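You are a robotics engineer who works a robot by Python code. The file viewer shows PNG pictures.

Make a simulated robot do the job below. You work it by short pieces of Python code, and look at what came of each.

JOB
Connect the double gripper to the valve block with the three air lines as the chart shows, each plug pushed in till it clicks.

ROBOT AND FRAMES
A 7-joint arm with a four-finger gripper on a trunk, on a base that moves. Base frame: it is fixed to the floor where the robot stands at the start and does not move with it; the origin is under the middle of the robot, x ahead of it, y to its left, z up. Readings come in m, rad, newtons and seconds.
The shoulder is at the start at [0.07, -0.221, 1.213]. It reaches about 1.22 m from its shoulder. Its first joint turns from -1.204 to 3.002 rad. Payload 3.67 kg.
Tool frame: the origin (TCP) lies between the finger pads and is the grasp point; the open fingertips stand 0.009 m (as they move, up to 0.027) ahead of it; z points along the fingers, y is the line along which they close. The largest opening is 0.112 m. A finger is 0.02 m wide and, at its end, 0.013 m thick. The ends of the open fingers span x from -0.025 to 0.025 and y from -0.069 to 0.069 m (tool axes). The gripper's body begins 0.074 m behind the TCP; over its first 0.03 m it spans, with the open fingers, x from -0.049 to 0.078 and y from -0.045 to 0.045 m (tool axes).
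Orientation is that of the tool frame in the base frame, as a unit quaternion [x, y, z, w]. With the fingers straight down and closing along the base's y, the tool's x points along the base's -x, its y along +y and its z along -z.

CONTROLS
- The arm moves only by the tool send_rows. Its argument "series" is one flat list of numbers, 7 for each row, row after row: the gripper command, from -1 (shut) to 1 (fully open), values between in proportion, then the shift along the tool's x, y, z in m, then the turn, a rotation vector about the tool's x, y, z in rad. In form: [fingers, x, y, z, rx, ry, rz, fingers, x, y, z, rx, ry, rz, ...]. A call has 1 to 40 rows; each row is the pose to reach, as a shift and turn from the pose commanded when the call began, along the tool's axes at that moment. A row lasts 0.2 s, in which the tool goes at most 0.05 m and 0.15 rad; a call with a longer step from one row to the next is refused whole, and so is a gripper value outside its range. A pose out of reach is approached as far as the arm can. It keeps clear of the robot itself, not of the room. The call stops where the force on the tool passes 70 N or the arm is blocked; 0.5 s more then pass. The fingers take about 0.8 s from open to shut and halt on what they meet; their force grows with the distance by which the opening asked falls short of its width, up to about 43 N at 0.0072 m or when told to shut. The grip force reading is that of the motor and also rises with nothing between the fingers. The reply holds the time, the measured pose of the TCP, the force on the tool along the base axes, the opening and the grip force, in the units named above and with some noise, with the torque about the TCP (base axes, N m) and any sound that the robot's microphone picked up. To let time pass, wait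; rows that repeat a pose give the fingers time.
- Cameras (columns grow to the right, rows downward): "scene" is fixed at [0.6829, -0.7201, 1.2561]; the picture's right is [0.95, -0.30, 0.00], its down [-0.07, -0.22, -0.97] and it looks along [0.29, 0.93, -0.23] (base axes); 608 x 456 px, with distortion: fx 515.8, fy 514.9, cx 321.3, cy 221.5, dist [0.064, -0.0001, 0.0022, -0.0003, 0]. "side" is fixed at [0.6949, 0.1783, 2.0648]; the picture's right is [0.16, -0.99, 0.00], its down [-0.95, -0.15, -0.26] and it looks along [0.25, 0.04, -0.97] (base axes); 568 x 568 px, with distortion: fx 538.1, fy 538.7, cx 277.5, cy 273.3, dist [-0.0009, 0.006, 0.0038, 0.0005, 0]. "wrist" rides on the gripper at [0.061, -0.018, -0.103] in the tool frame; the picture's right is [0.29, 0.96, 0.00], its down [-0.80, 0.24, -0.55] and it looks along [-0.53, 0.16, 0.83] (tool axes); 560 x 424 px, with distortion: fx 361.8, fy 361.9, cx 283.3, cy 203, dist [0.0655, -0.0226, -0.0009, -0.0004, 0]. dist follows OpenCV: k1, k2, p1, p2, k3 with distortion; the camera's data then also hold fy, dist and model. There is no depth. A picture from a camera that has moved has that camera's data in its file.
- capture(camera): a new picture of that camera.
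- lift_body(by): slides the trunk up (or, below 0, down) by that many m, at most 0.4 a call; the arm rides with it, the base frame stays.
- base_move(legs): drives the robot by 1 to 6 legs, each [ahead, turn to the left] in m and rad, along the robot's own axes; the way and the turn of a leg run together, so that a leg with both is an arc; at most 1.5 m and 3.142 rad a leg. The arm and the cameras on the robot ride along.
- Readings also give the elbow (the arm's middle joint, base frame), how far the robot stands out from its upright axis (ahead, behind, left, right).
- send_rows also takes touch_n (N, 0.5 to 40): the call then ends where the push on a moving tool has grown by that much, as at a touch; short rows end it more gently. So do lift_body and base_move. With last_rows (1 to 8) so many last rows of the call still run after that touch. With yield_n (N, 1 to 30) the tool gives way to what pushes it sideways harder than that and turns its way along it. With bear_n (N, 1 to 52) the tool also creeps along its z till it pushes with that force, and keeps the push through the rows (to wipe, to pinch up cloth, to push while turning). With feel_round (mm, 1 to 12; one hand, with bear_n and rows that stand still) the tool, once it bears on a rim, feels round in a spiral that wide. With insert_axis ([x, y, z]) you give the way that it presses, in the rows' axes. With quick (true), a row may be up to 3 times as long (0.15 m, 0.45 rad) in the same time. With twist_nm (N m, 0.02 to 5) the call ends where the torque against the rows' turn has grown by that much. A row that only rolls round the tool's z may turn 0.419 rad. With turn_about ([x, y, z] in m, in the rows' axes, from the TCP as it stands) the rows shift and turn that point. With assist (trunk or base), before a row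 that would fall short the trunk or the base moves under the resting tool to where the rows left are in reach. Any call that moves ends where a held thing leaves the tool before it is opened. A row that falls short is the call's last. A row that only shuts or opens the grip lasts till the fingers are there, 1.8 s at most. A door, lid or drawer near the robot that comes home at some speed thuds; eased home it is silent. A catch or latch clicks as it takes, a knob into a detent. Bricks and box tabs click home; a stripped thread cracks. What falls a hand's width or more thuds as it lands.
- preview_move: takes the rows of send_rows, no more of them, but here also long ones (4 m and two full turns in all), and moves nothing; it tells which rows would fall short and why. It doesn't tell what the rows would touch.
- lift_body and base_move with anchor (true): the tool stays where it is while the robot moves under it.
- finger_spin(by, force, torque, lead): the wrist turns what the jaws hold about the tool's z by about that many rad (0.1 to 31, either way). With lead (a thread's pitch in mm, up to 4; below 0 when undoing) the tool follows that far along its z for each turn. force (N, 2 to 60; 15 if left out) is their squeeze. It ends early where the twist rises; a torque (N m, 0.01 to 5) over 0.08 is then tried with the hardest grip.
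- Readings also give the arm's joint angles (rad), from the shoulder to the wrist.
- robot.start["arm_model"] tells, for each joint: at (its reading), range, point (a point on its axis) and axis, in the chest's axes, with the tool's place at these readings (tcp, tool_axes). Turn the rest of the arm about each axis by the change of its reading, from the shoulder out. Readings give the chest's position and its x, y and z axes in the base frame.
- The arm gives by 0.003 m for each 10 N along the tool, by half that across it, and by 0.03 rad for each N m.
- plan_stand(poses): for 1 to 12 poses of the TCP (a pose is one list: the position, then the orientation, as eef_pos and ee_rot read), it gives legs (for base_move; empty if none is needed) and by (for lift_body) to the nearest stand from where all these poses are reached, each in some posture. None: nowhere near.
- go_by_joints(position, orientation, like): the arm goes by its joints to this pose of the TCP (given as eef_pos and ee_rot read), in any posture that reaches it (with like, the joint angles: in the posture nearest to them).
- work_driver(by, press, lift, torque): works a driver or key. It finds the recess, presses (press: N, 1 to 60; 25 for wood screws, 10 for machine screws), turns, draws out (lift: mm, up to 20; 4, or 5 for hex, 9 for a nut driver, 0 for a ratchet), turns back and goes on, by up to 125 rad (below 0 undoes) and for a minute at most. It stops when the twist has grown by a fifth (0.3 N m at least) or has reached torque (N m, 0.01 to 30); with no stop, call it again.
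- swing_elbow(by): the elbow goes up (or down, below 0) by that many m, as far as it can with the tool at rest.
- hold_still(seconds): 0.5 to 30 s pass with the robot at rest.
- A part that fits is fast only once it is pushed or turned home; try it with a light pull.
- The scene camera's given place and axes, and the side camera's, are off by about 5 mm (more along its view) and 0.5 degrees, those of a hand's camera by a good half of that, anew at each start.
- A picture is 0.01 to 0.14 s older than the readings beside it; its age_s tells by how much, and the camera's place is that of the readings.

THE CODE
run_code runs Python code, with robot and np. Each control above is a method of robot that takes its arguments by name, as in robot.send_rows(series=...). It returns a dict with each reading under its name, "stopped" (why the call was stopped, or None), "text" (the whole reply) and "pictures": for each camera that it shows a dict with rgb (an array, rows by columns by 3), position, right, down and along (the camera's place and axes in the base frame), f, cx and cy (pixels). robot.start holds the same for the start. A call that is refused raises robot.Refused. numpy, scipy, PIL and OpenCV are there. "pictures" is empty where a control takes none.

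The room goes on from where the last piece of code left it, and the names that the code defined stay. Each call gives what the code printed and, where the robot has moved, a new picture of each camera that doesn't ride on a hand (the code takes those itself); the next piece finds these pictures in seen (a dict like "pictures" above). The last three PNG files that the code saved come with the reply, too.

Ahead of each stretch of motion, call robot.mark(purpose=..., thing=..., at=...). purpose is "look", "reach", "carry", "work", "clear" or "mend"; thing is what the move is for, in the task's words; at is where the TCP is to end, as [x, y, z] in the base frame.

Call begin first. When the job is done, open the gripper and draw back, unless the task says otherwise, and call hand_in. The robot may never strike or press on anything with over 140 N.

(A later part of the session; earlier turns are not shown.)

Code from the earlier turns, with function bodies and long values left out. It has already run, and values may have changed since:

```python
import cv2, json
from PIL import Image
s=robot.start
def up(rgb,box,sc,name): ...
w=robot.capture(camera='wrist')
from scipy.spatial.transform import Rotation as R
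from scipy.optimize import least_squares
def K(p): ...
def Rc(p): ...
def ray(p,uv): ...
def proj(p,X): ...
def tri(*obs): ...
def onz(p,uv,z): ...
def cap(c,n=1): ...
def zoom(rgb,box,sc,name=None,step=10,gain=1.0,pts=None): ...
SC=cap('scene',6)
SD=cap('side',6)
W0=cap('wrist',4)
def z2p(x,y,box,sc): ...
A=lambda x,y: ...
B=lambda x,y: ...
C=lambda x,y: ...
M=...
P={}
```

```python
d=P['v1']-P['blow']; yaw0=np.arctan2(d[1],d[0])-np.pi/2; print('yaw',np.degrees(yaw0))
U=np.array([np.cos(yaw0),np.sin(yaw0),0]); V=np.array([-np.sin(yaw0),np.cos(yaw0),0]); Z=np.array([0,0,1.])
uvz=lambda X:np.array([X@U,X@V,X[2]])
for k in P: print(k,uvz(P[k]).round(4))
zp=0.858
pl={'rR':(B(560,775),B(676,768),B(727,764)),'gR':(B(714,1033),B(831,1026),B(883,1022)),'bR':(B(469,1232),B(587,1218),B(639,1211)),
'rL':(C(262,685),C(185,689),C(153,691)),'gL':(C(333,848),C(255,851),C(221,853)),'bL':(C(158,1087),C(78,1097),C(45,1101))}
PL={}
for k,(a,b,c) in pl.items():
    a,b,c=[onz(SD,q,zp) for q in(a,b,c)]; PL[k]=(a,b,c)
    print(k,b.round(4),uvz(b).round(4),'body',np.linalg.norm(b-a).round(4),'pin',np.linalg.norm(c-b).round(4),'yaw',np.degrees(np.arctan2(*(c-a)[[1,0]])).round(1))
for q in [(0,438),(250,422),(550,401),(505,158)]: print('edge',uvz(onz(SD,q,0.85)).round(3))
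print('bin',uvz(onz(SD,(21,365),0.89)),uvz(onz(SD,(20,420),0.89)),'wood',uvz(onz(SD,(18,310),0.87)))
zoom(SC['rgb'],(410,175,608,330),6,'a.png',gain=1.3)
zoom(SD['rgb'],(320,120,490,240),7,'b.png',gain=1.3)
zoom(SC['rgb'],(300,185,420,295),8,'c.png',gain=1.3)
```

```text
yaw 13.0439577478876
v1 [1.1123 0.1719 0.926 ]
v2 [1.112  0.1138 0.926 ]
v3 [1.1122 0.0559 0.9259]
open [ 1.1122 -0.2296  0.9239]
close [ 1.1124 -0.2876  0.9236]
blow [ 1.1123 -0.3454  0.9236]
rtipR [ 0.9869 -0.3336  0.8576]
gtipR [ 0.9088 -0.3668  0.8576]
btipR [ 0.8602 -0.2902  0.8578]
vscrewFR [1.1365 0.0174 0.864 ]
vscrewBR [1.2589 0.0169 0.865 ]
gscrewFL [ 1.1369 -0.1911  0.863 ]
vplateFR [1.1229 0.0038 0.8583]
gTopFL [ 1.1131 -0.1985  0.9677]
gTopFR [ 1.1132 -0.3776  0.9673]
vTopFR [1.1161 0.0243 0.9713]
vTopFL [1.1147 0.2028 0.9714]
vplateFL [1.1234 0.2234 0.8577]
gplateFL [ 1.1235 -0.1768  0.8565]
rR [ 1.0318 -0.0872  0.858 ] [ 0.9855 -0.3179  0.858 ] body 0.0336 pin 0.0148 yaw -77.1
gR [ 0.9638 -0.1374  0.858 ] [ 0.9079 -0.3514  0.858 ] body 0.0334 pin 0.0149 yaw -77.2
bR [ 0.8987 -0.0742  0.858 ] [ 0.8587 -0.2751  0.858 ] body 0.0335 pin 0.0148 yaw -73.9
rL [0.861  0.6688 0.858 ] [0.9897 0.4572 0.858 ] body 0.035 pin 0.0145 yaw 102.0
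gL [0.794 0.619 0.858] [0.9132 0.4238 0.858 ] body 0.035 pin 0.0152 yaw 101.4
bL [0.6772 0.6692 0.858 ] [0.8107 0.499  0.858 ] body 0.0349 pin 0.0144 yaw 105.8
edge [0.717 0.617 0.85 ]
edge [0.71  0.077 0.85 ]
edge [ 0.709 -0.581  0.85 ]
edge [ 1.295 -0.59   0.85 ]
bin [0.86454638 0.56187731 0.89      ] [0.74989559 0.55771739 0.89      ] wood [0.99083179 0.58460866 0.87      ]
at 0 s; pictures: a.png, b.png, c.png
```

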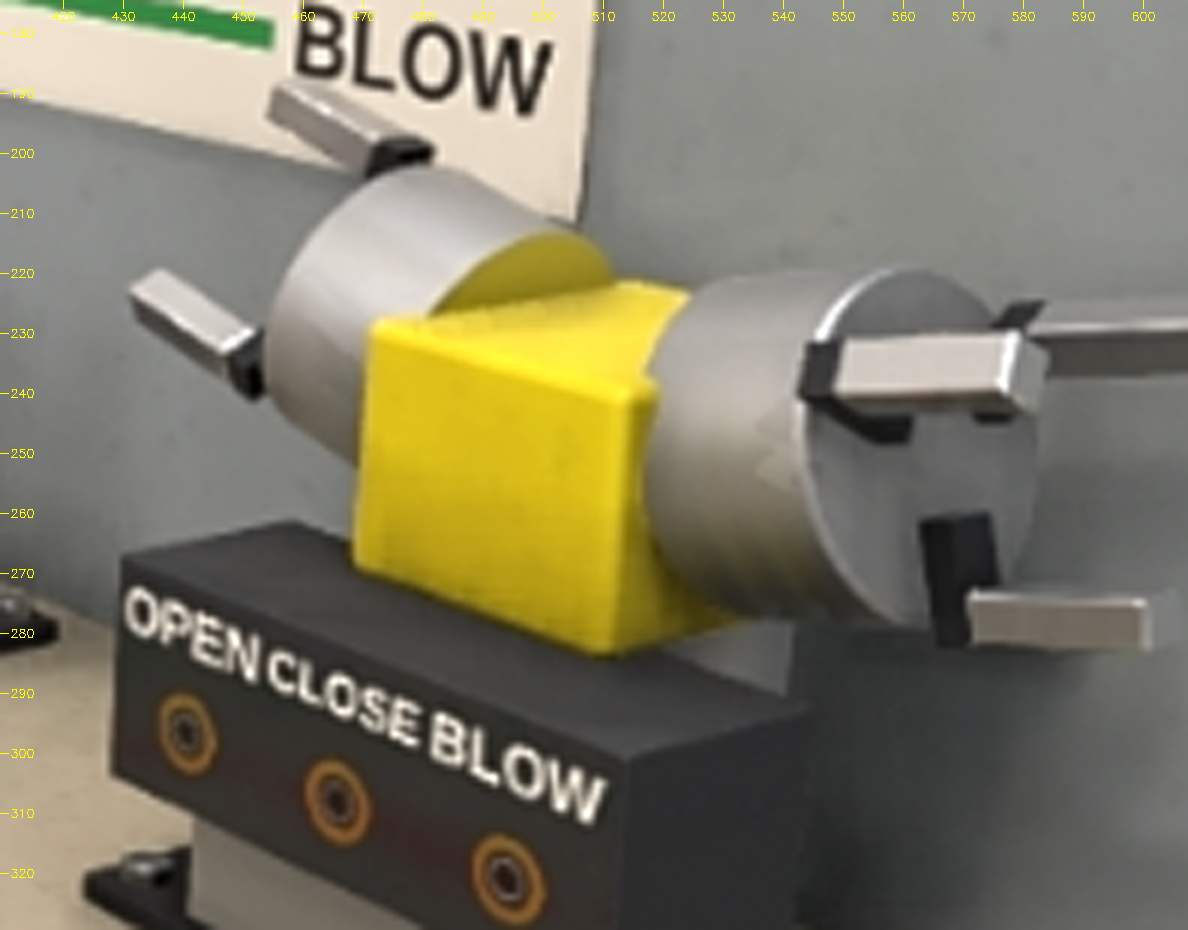

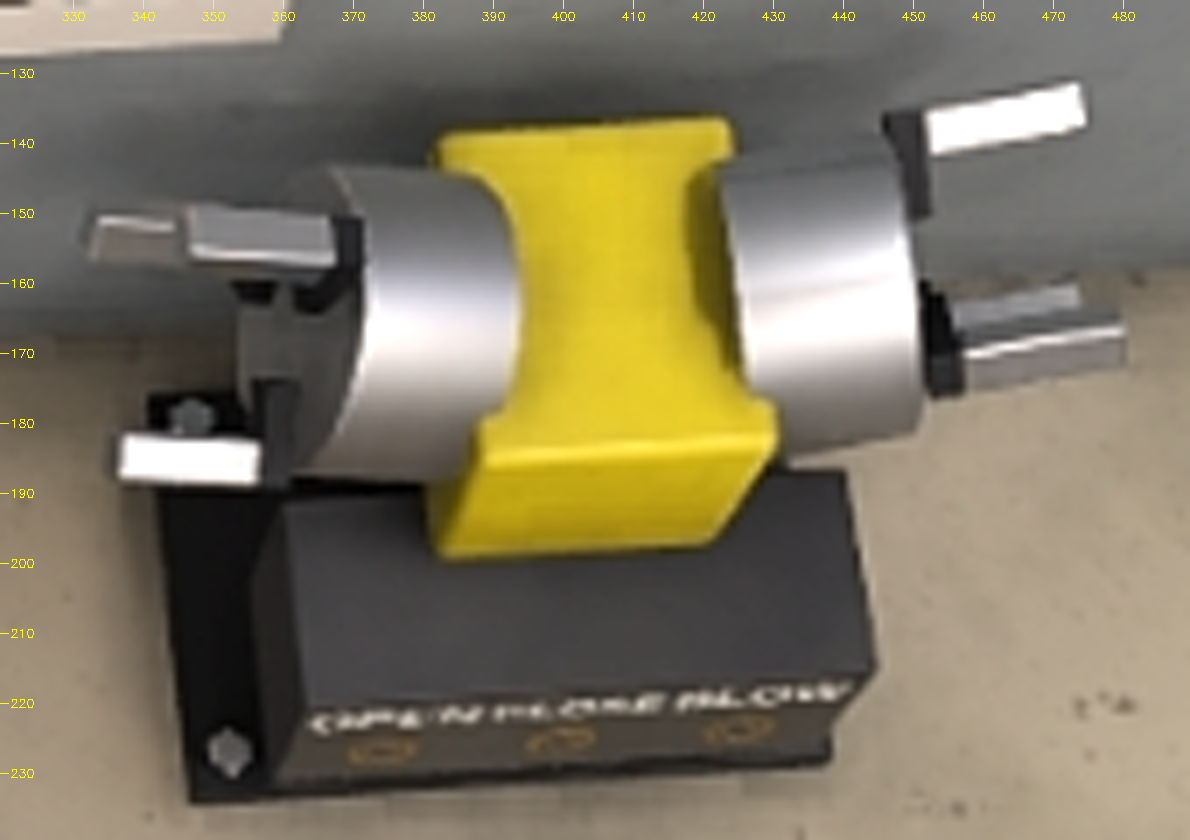

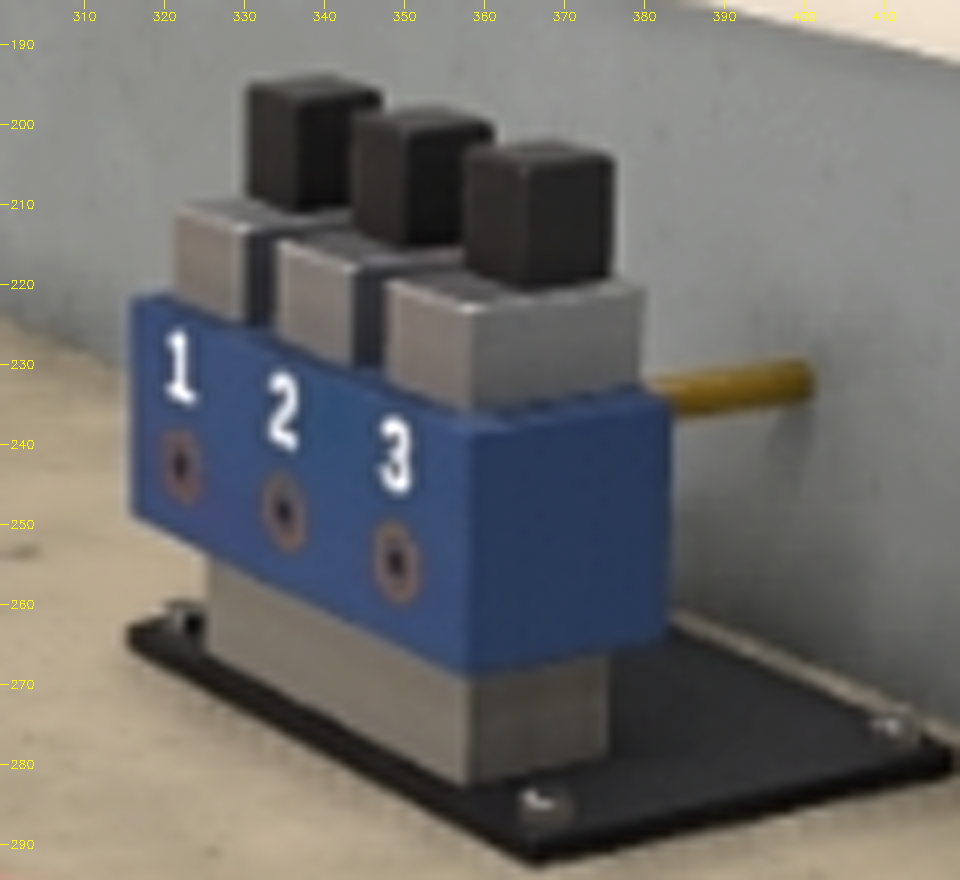

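```python
A2=lambda x,y:z2p(x,y,(410,175),6); B2=lambda x,y:z2p(x,y,(320,120),7); A3=lambda x,y:z2p(x,y,(300,185),8)
for k,(a,b) in {'yelTFL':(A2(372,322),B2(480,455)),'yelTFR':(A2(625,400),B2(775,440)),'yelBFR':(A2(605,655),B2(712,543)),'jawLF':(A2(130,292),B2(118,478)),'jawRF':(A2(1010,335),B2(1122,340)),
 'grey3':(A3(470,308),C(1075,249)),'coil3':(A3(530,165),C(1055,170))}.items():
    X,e=tri((SC,a),(SD,b)); print(k,uvz(X).round(4),np.round(e,4))
def Rdown(yaw):  # plug direction (tool -x) has this yaw
    return R.from_euler('z',yaw)*R.from_quat([0,1,0,0])
poses=[]
for k,(a,b,c) in PL.items():
    dd=(c-a)/np.linalg.norm(c-a); poses.append(list(b-dd*0.027+[0,0,0.017])+list(Rdown(np.arctan2(dd[1],dd[0])).as_quat()))
for k in ['v1','v2','v3','open','close','blow']:
    poses.append(list(P[k]-U*0.027+[0,0,0.017])+list(Rdown(yaw0).as_quat()))
poses=[[float(x) for x in p] for p in poses]
print(robot.plan_stand(poses=poses))
AM=robot.start['arm_model']
def fk(q,full=False):
    T=np.eye(4);pts=[]
    for i in range(7):
        ax=np.array(AM['axis'][i]);ax/=np.linalg.norm(ax);p=np.array(AM['point'][i])
        pts.append((T@np.r_[p,1])[:3])
        Ri=R.from_rotvec(ax*(q[i]-AM['at'][i])).as_matrix();Ti=np.eye(4);Ti[:3,:3]=Ri;Ti[:3,3]=p-Ri@p;T=T@Ti
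    out=(T@np.r_[AM['tcp'],1])[:3],T[:3,:3]@np.array(AM['tool_axes']).T
    return out+(pts,) if full else out
lo,hi=np.array(AM['range']).T
def ik(pos,Rm,q0,base):
    Rb=R.from_euler('z',base[2]).as_matrix(); pc=Rb.T@(np.array(pos)-[base[0],base[1],base[3]]); Rt=Rb.T@Rm
    def f(q):
        p,r=fk(q); return np.r_[(p-pc)*10,R.from_matrix(r@Rt.T).as_rotvec()*3,(q-q0)*0.01]
    s=least_squares(f,np.clip(q0,lo+1e-3,hi-1e-3),bounds=(lo,hi)); return s.x,np.linalg.norm(s.fun[:6])
q0=np.array(AM['at'])
for base in [(0.33,0.04,yaw0,1.213),(0.30,0.10,0.6,1.213),(0.29,0.14,0.9,1.213),(0.28,0.3,yaw0,1.213)]:
    print(base,uvz(np.array([base[0],base[1],0])))
    for n,p in zip(list(PL)+['v1','v2','v3','open','close','blow'],poses):
        q,e=ik(p[:3],R.from_quat(p[3:]).as_matrix(),q0,base); print('  ',n,q.round(2),round(e,3))
```

```text
yelTFL [ 1.1612 -0.2437  1.0436] [0.0016 0.0016]
yelTFR [ 1.1606 -0.3315  1.0414] [0.0013 0.0013]
yelBFR [ 1.1589 -0.3316  0.9711] [0.0027 0.0027]
jawLF [ 1.1669 -0.1387  1.0304] [0.0014 0.0014]
jawRF [ 1.1706 -0.4248  1.0771] [0.0032 0.0032]
grey3 [1.1204 0.0359 1.0009] [0.0013 0.0013]
coil3 [1.1423 0.0411 1.037 ] [0.0019 0.0019]
{'stopped': None, 'text': 'legs: [[0.0, 0.785], [0.4243, 0.0], [0.0, -0.785]]\nby: 0.0', 'legs': [[0.0, 0.785], [0.4243, 0.0], [0.0, -0.785]], 'by': 0.0, 'pictures': {}}
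(0.33, 0.04, np.float64(0.22766001019166304), 1.213) [ 0.33051302 -0.03551263  0.        ]
   rR [ 2.32  0.03 -0.05  2.01  0.05 -0.31  1.47] 0.0
   gR [ 2.38  0.08 -0.1   2.19  0.07 -0.19  1.38] 0.0
   bR [ 2.4  -0.02  0.01  2.31  0.14 -0.09  1.4 ] 0.0
   rL [ 1.58 -0.4   1.27  1.   -1.4  -1.32 -0.17] 0.001
   gL [ 1.84 -0.4   1.03  1.31 -1.1  -1.05 -0.03] 0.0
   bL [ 1.3  -0.4   1.57  1.32 -1.84 -1.59  0.1 ] 0.098
   v1 [ 2.17 -0.27  0.56  1.41 -0.45 -0.82  0.85] 0.0
   v2 [ 2.2  -0.19  0.54  1.51 -0.47 -0.78  0.83] 0.0
   v3 [ 2.22 -0.12  0.51  1.59 -0.51 -0.74  0.8 ] 0.0
   open [ 2.29  0.28  0.31  1.78 -0.7  -0.68  0.58] 0.0
   close [ 2.3   0.36  0.27  1.78 -0.73 -0.69  0.52] 0.0
   blow [ 2.31  0.44  0.24  1.76 -0.76 -0.72  0.46] 0.0
(0.3, 0.1, 0.6, 1.213) [0.31482901 0.02971016 0.        ]
   rR [ 2.46  0.43 -0.48  2.12 -0.   -0.24  1.31] 0.0
   gR [ 2.54  0.48 -0.59  2.26 -0.02 -0.13  1.23] 0.0
   bR [ 2.51  0.39 -0.48  2.42  0.03  0.    1.25] 0.0
   rL [ 2.   -0.06  0.67  1.46 -0.83 -0.83 -0.18] 0.0
   gL [ 2.09 -0.06  0.65  1.69 -0.88 -0.71 -0.01] 0.0
   bL [ 2.11 -0.23  0.73  1.67 -0.85 -0.7   0.06] 0.0
   v1 [ 2.29  0.15  0.29  1.73 -0.52 -0.66  0.88] 0.0
   v2 [ 2.32  0.22  0.23  1.8  -0.56 -0.63  0.85] 0.0
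   v3 [ 2.36  0.29  0.18  1.85 -0.6  -0.6   0.81] 0.0
   open [ 2.57  0.65 -0.17  1.93 -0.78 -0.62  0.52] 0.0
   close [ 2.62  0.72 -0.25  1.9  -0.8  -0.64  0.44] 0.0
   blow [ 2.68  0.77 -0.33  1.86 -0.8  -0.67  0.34] 0.0
(0.29, 0.14, 0.9, 1.213) [0.31411498 0.07093503 0.        ]
   rR [ 2.74  0.69 -0.98  2.14 -0.02 -0.22  1.14] 0.0
   gR [ 2.87  0.71 -1.15  2.26 -0.08 -0.13  1.06] 0.0
   bR [ 2.8   0.66 -1.05  2.44 -0.11  0.02  1.13] 0.0
   rL [ 2.13  0.3   0.46  1.75 -0.94 -0.69 -0.05] 0.0
   gL [ 2.21  0.25  0.42  1.95 -1.01 -0.57  0.13] 0.0
   bL [ 2.2   0.05  0.52  1.95 -0.96 -0.55  0.23] 0.0
   v1 [ 2.47  0.42 -0.06  1.94 -0.58 -0.54  0.87] 0.0
   v2 [ 2.52  0.47 -0.14  1.99 -0.61 -0.52  0.81] 0.0
   v3 [ 2.58  0.53 -0.24  2.03 -0.65 -0.5   0.75] 0.0
   open [ 2.92  0.75 -0.78  1.99 -0.68 -0.53  0.3 ] 0.0
   close [ 2.97  0.77 -0.89  1.95 -0.62 -0.55  0.14] 0.0
   blow [ 2.97  0.77 -0.98  1.88 -0.47 -0.55 -0.07] 0.0
(0.28, 0.3, np.float64(0.22766001019166304), 1.213) [0.34048477 0.22906357 0.        ]
   rR [ 2.35  0.42 -0.28  1.86 -0.2  -0.42  1.26] 0.0
   gR [ 2.43  0.47 -0.39  1.98 -0.21 -0.34  1.17] 0.0
   bR [ 2.45  0.38 -0.38  2.18 -0.16 -0.19  1.15] 0.0
   rL [ 2.07 -0.15  0.74  1.67 -0.93 -0.74 -0.25] 0.0
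   gL [ 2.16 -0.14  0.73  1.89 -1.01 -0.62 -0.08] 0.0
   bL [ 2.23 -0.32  0.82  1.94 -0.99 -0.57  0.05] 0.0
   v1 [ 2.27  0.08  0.41  1.75 -0.61 -0.67  0.71] 0.0
   v2 [ 2.29  0.16  0.36  1.79 -0.65 -0.66  0.66] 0.0
   v3 [ 2.3   0.25  0.32  1.8  -0.69 -0.66  0.61] 0.0
   open [ 2.35  0.64  0.15  1.7  -0.82 -0.79  0.27] 0.0
   close [ 2.36  0.71  0.13  1.63 -0.84 -0.83  0.18] 0.0
   blow [ 2.35  0.78  0.11  1.56 -0.84 -0.88  0.09] 0.0
at 0 s; pictures: scene, side
```

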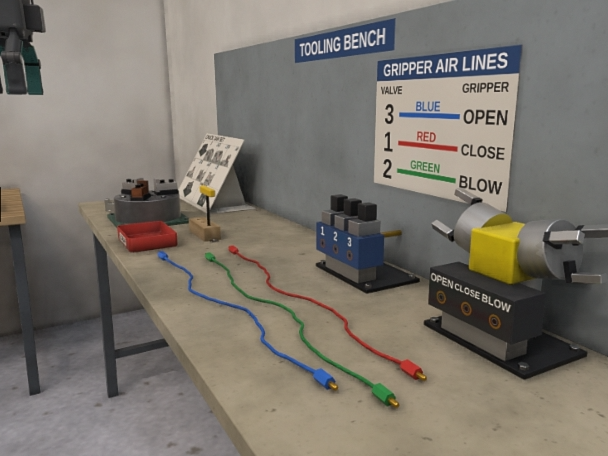

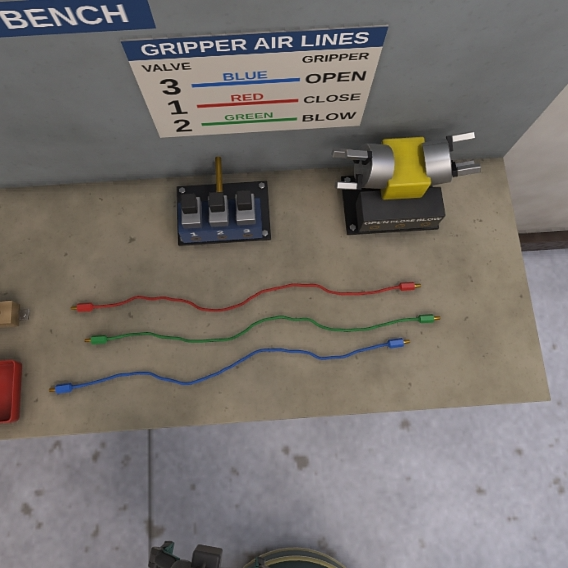

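```python
print(W0['r'].keys())
LOG=[]
def show(r):
    global last
    last=r; LOG.append(r)
    e=(R.from_quat(r['ee_rot'])*R.from_quat([0,1,0,0]).inv()).as_euler('ZYX',degrees=True)
    f=np.array(r['contact_force'])
    print('t',r['time'],'pos',r['eef_pos'],'uvz',uvz(np.array(r['eef_pos'])).round(4),'ypr',e.round(2),'Fuvz',uvz(f).round(1),'T',uvz(np.array(r['wrist_torque'])).round(2),'open',r['opening'],'gf',r['gripper_force'],'stopped',r['stopped'])
    for l in r['text'].split('\n'):
        if not l.startswith(('time','eef_pos','ee_rot','contact_force','wrist_torque','opening','gripper_force','elbow','trunk','robot x','stands','chest')): print('   ',l)
    return r
robot.mark(purpose='reach',thing='red air line, valve-end plug',at=[0.61,0.654,1.269])
r=show(robot.base_move(legs=[[0.05,0.85],[0.32,-0.35]]))
print(r['text'])
W1=cap('wrist',3); zoom(W1['rgb'],(0,0,560,424),2,'a.png',step=50)
```

```text
dict_keys(['stopped', 'text', 'taken', 'pictures'])
t 4.7 pos [0.5848, 0.6703, 1.2686] uvz [0.721  0.521  1.2686] ypr [ 3.074e+01  3.000e-02 -1.100e-01] Fuvz [ 1.1 -0.6 -0.6] T [-0.01  0.06  0.  ] open 0.1119 gf 0.2 stopped None
    joint angles: [2.827, -0.108, 0.918, 1.817, -0.211, -1.058, 1.014]
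time: 4.7
eef_pos: [0.5848, 0.6703, 1.2686]
ee_rot: [-0.265, 0.964, -0.001, 0.0]
contact_force: [1.2, -0.3, -0.6]
wrist_torque: [-0.02, 0.06, 0.0]
opening: 0.1119
gripper_force: 0.2
joint angles: [2.827, -0.108, 0.918, 1.817, -0.211, -1.058, 1.014]
elbow: [0.566, 0.2336, 1.6937]
trunk travel left (down, up): [-0.661, 0.179]
robot x, y, heading: [0.2846, 0.2256, 0.536]
stands out: [0.552, 0.28, 0.307, 0.3]
chest position: [0.2842, 0.2236, 1.2131]
chest axes: [[0.8602, 0.51, -0.0011], [-0.51, 0.8602, 0.0003], [0.0011, 0.0003, 1.0]]
at 5 s; pictures: scene, side, a.png
```

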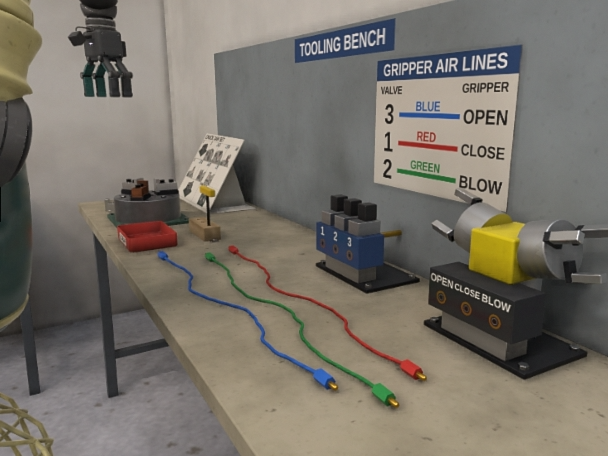

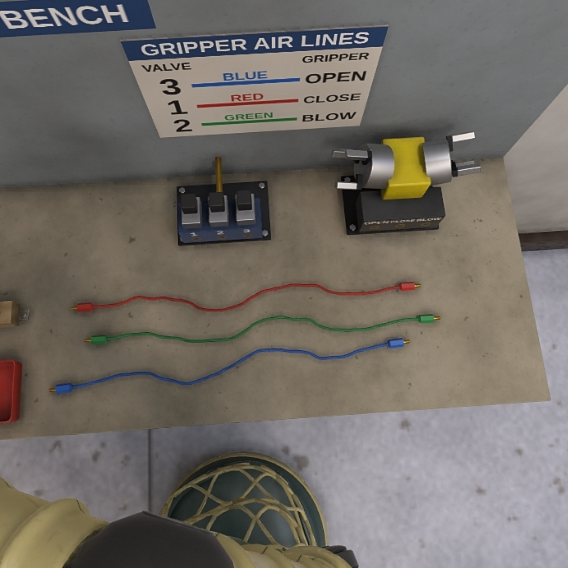

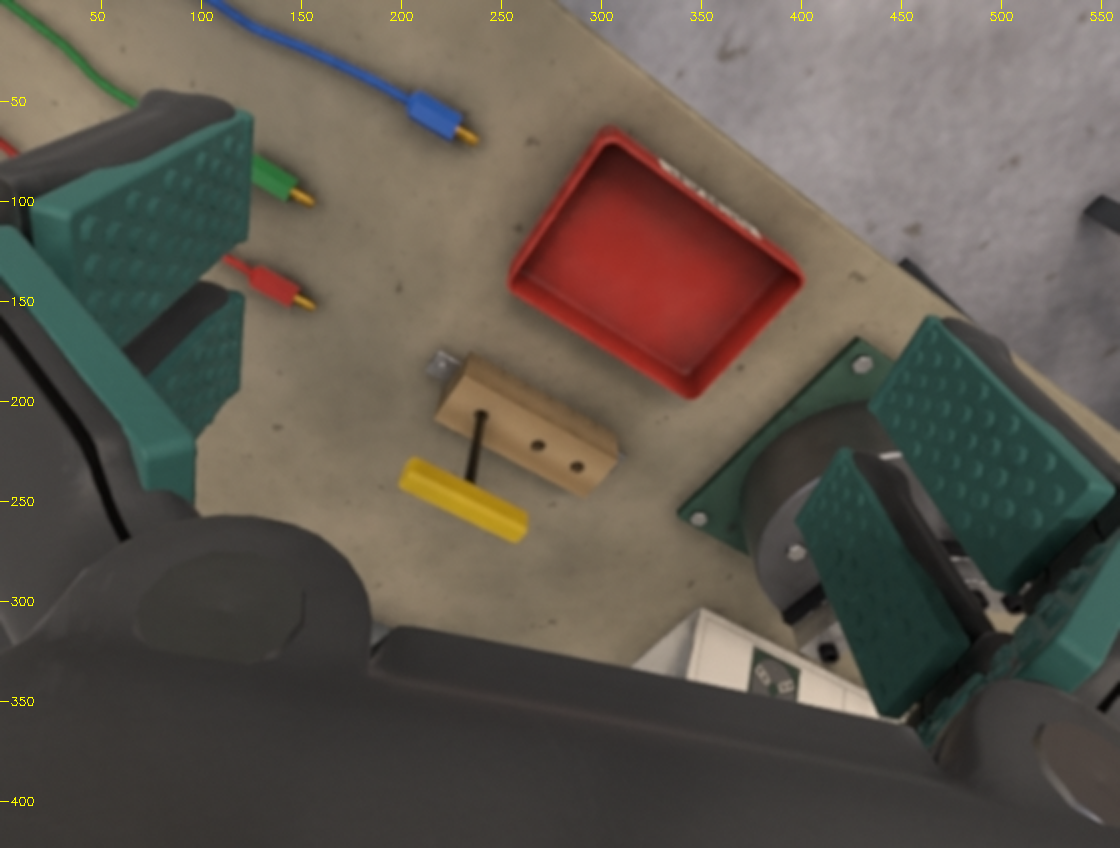

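```python
H=lambda x,y:z2p(x,y,(0,0),2)
for k,a,b in [('b',H(479,142),C(45,1101)),('g',H(315,203),C(221,853)),('r',H(315,307),C(153,691))]:
    X,e=tri((W1,a),(SD,b)); print(k,uvz(X).round(4),np.round(e,4), proj(W1,PL[k+'L'][2]),a)
X,e=tri((W1,H(405,474)),(SC,(211,192))); print('T handle',uvz(X),e)
def gv(w): return float(np.clip(w/0.112*2-1,-1,1))
CMD={'p':np.array(last['eef_pos']),'R':R.from_quat(last['ee_rot']),'g':1.0}
def resync(r=None):
    r=r or last; CMD['p']=np.array(r['eef_pos']); CMD['R']=R.from_quat(r['ee_rot'])
def rows_from(ps):
    out=[]
    for g,p,Rr in ps:
        out+=[float(g)]+[float(x) for x in CMD['R'].inv().apply(np.array(p)-CMD['p'])]+[float(x) for x in (CMD['R'].inv()*Rr).as_rotvec()]
    return out
def send(ps,**kw):
    r=robot.send_rows(series=rows_from(ps),**kw); show(r)
    if r['stopped'] is None: CMD['p']=np.array(ps[-1][1],float); CMD['R']=ps[-1][2]
    else: resync(r)
    CMD['g']=ps[-1][0]
    print('    err mm',(uvz(np.array(r['eef_pos'])-ps[-1][1])*1000).round(1),'deg',np.degrees((R.from_quat(r['ee_rot'])*ps[-1][2].inv()).as_rotvec()).round(2))
    return r
from math import comb
def path(ctrl,Rend,g=None,vmax=0.04,wmax=0.13,rot=(0,1),gspan=(0,0.8),nmin=3):
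    # smooth Bezier from the commanded pose through control points
    pts=np.array([CMD['p']]+[np.array(c,float) for c in ctrl]); n=len(pts)-1
    t=np.linspace(0,1,400); cur=sum(comb(n,i)*((1-t)**(n-i)*t**i)[:,None]*pts[i] for i in range(n+1))
    s=np.r_[0,np.cumsum(np.linalg.norm(np.diff(cur,axis=0),axis=1))]+t*1e-9; L=s[-1]
    rv=(CMD['R'].inv()*Rend).as_rotvec(); g=CMD['g'] if g is None else g
    for N in range(nmin,41):
        tt=np.linspace(0,1,N+1); a=0.25
        e=np.where(tt<a,tt**2/(2*a),np.where(tt>1-a,1-a-(1-tt)**2/(2*a),tt-a/2))/(1-a)
        pp=np.array([np.interp(e*L,s,cur[:,j]) for j in range(3)]).T
        f=np.clip((e-rot[0])/(rot[1]-rot[0]),0,1)
        if np.linalg.norm(np.diff(pp,axis=0),axis=1).max()<=vmax and np.diff(f).max()*np.linalg.norm(rv)<=wmax: break
    gg=CMD['g']+(g-CMD['g'])*np.clip((tt-gspan[0])/(gspan[1]-gspan[0]),0,1)
    return [(gg[i],pp[i],CMD['R']*R.from_rotvec(rv*f[i])) for i in range(1,N+1)]
a,b,c=PL['rL']; dd=(c-a)/np.linalg.norm(c-a); yw=np.arctan2(dd[1],dd[0])
tgt=b-dd*0.027; tgt[2]=0.94
ps=path([tgt+Z*0.12,tgt],Rdown(yw),gv(0.05))
print(len(ps),robot.preview_move(series=rows_from(ps))['text'])
S1=cap('scene',4); zoom(S1['rgb'],(55,0,155,110),9,'a.png',gain=1.3,pts=proj(S1,[CMD['p']+CMD['R'].apply([x,y,0.009]) for x in(-.025,.025) for y in (-.056,.056)]))
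```

```text
b [0.8065 0.5092 0.8636] [0.0035 0.0035] [[240.81544516  76.5250533 ]] (239.25, 70.75)
g [0.9097 0.4355 0.8609] [0.0039 0.0039] [[159.35212202 106.92565556]] (157.25, 101.25)
r [0.9866 0.4683 0.859 ] [0.0039 0.0039] [[159.18641917 158.17591878]] (157.25, 153.25)
T handle [0.97508952 0.56799985 1.00225573] [np.float64(0.000810769734757245), np.float64(0.0008107697347572198)]
15 every row is in reach
at 5 s; pictures: scene, side, a.png
```

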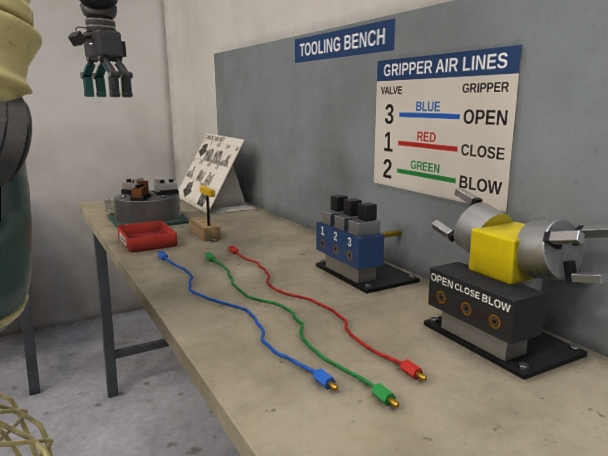

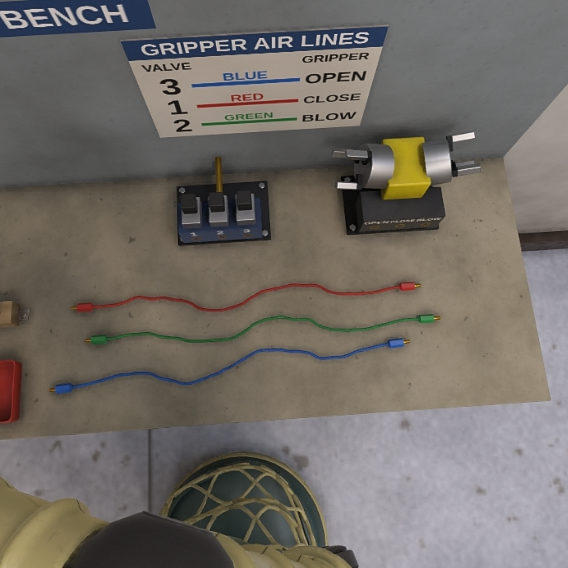

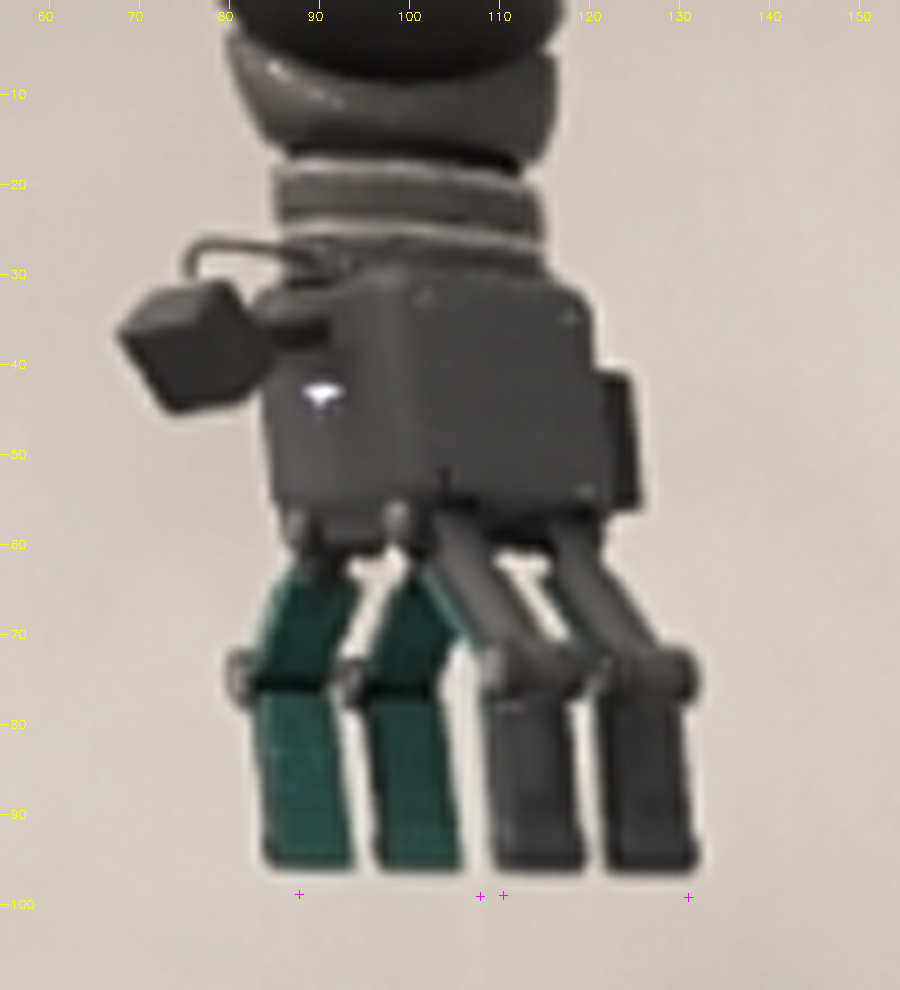

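```python
tgt=b-dd*0.027-U*0.005-V*0.003; tgt[2]=0.925
ps=path([tgt+Z*0.13,tgt],Rdown(yw),gv(0.05))
robot.mark(purpose='reach',thing='red air line, valve-end plug',at=[float(x) for x in tgt])
send(ps)
def wcap(n=3):
    p=cap('wrist',n); p['tp']=np.array(last['eef_pos']); p['tR']=R.from_quat(last['ee_rot']); return p
W2=wcap(); zoom(W2['rgb'],(0,0,560,424),2,'a.png',step=50)
print(W2['tR'].inv().apply(W2['position']-W2['tp']), W2['tR'].inv().as_matrix()@Rc(W2))
S2=cap('scene',4); zoom(S2['rgb'],(180,140,290,270),8,'b.png',gain=1.3,pts=proj(S1,[CMD['p']+CMD['R'].apply([x,y,0.025]) for x in(-.025,.025) for y in (-.025,.025)]))
```

```text
t 8.1 pos [0.8601, 0.6366, 0.9243] uvz [0.9816 0.4261 0.9243] ypr [102.18  -0.27   0.22] Fuvz [-0.4 -0.6 -0.4] T [-0.01 -0.01  0.  ] open 0.0503 gf 0.0 stopped None
    joint angles: [2.105, 0.129, 0.733, 1.74, -0.998, -0.831, -0.099]
    joints allow a turn about the tool's z of: [2.967, -2.967]
    err mm [-2.6 -1.1 -0.7] deg [0.22 0.27 0.15]
[ 0.06036234 -0.01798606 -0.10385153] [[ 2.85524258e-01 -7.99144098e-01 -5.29003411e-01]
 [ 9.58371479e-01  2.38040301e-01  1.57673470e-01]
 [-7.96917192e-05 -5.52001381e-01  8.33843192e-01]]
at 8 s; pictures: scene, side, a.png, b.png
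```

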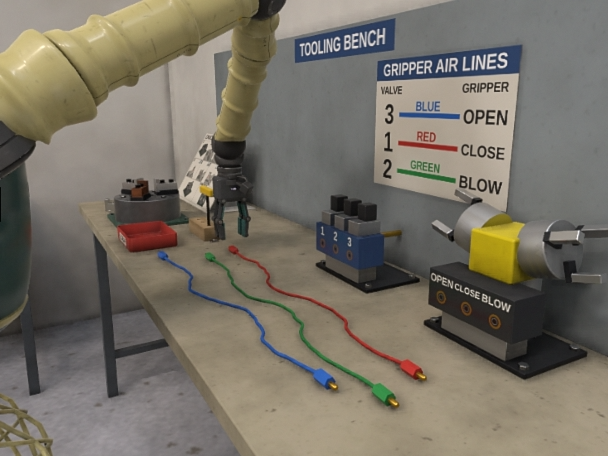

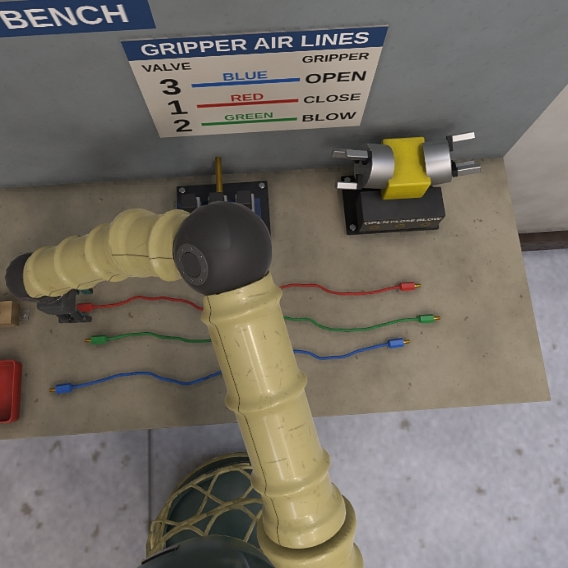

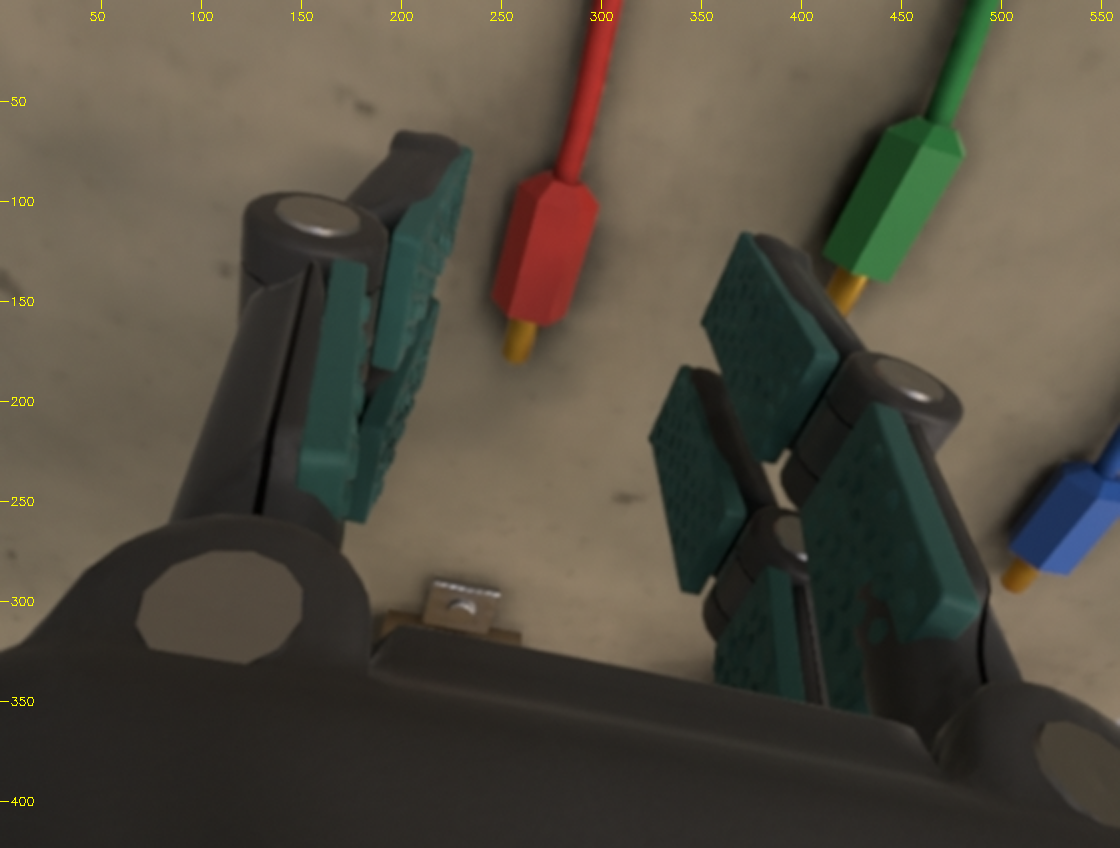

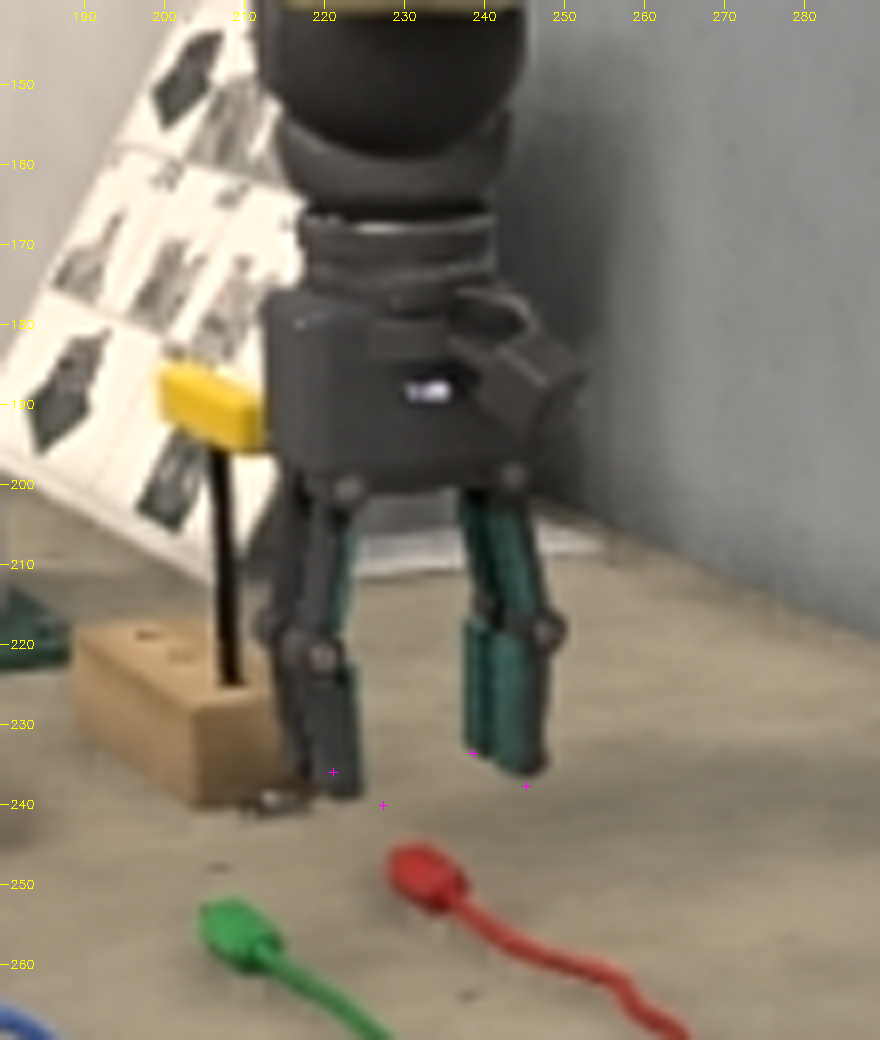

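```python
zoom(W2['rgb'],(175,55,325,200),8,'a.png',gain=1.6)
zoom(W2['rgb'],(310,45,495,305),5,'b.png',gain=1.6)
i1=zoom(W0['rgb'],(60,40,160,230),5,None,gain=1.5); i2=zoom(W0['rgb'],(380,140,520,330),5,None,gain=1.5)
Image.fromarray(np.hstack([i1,i2])).save('c.png')
```

```text
at 8 s; pictures: a.png, b.png, c.png
```

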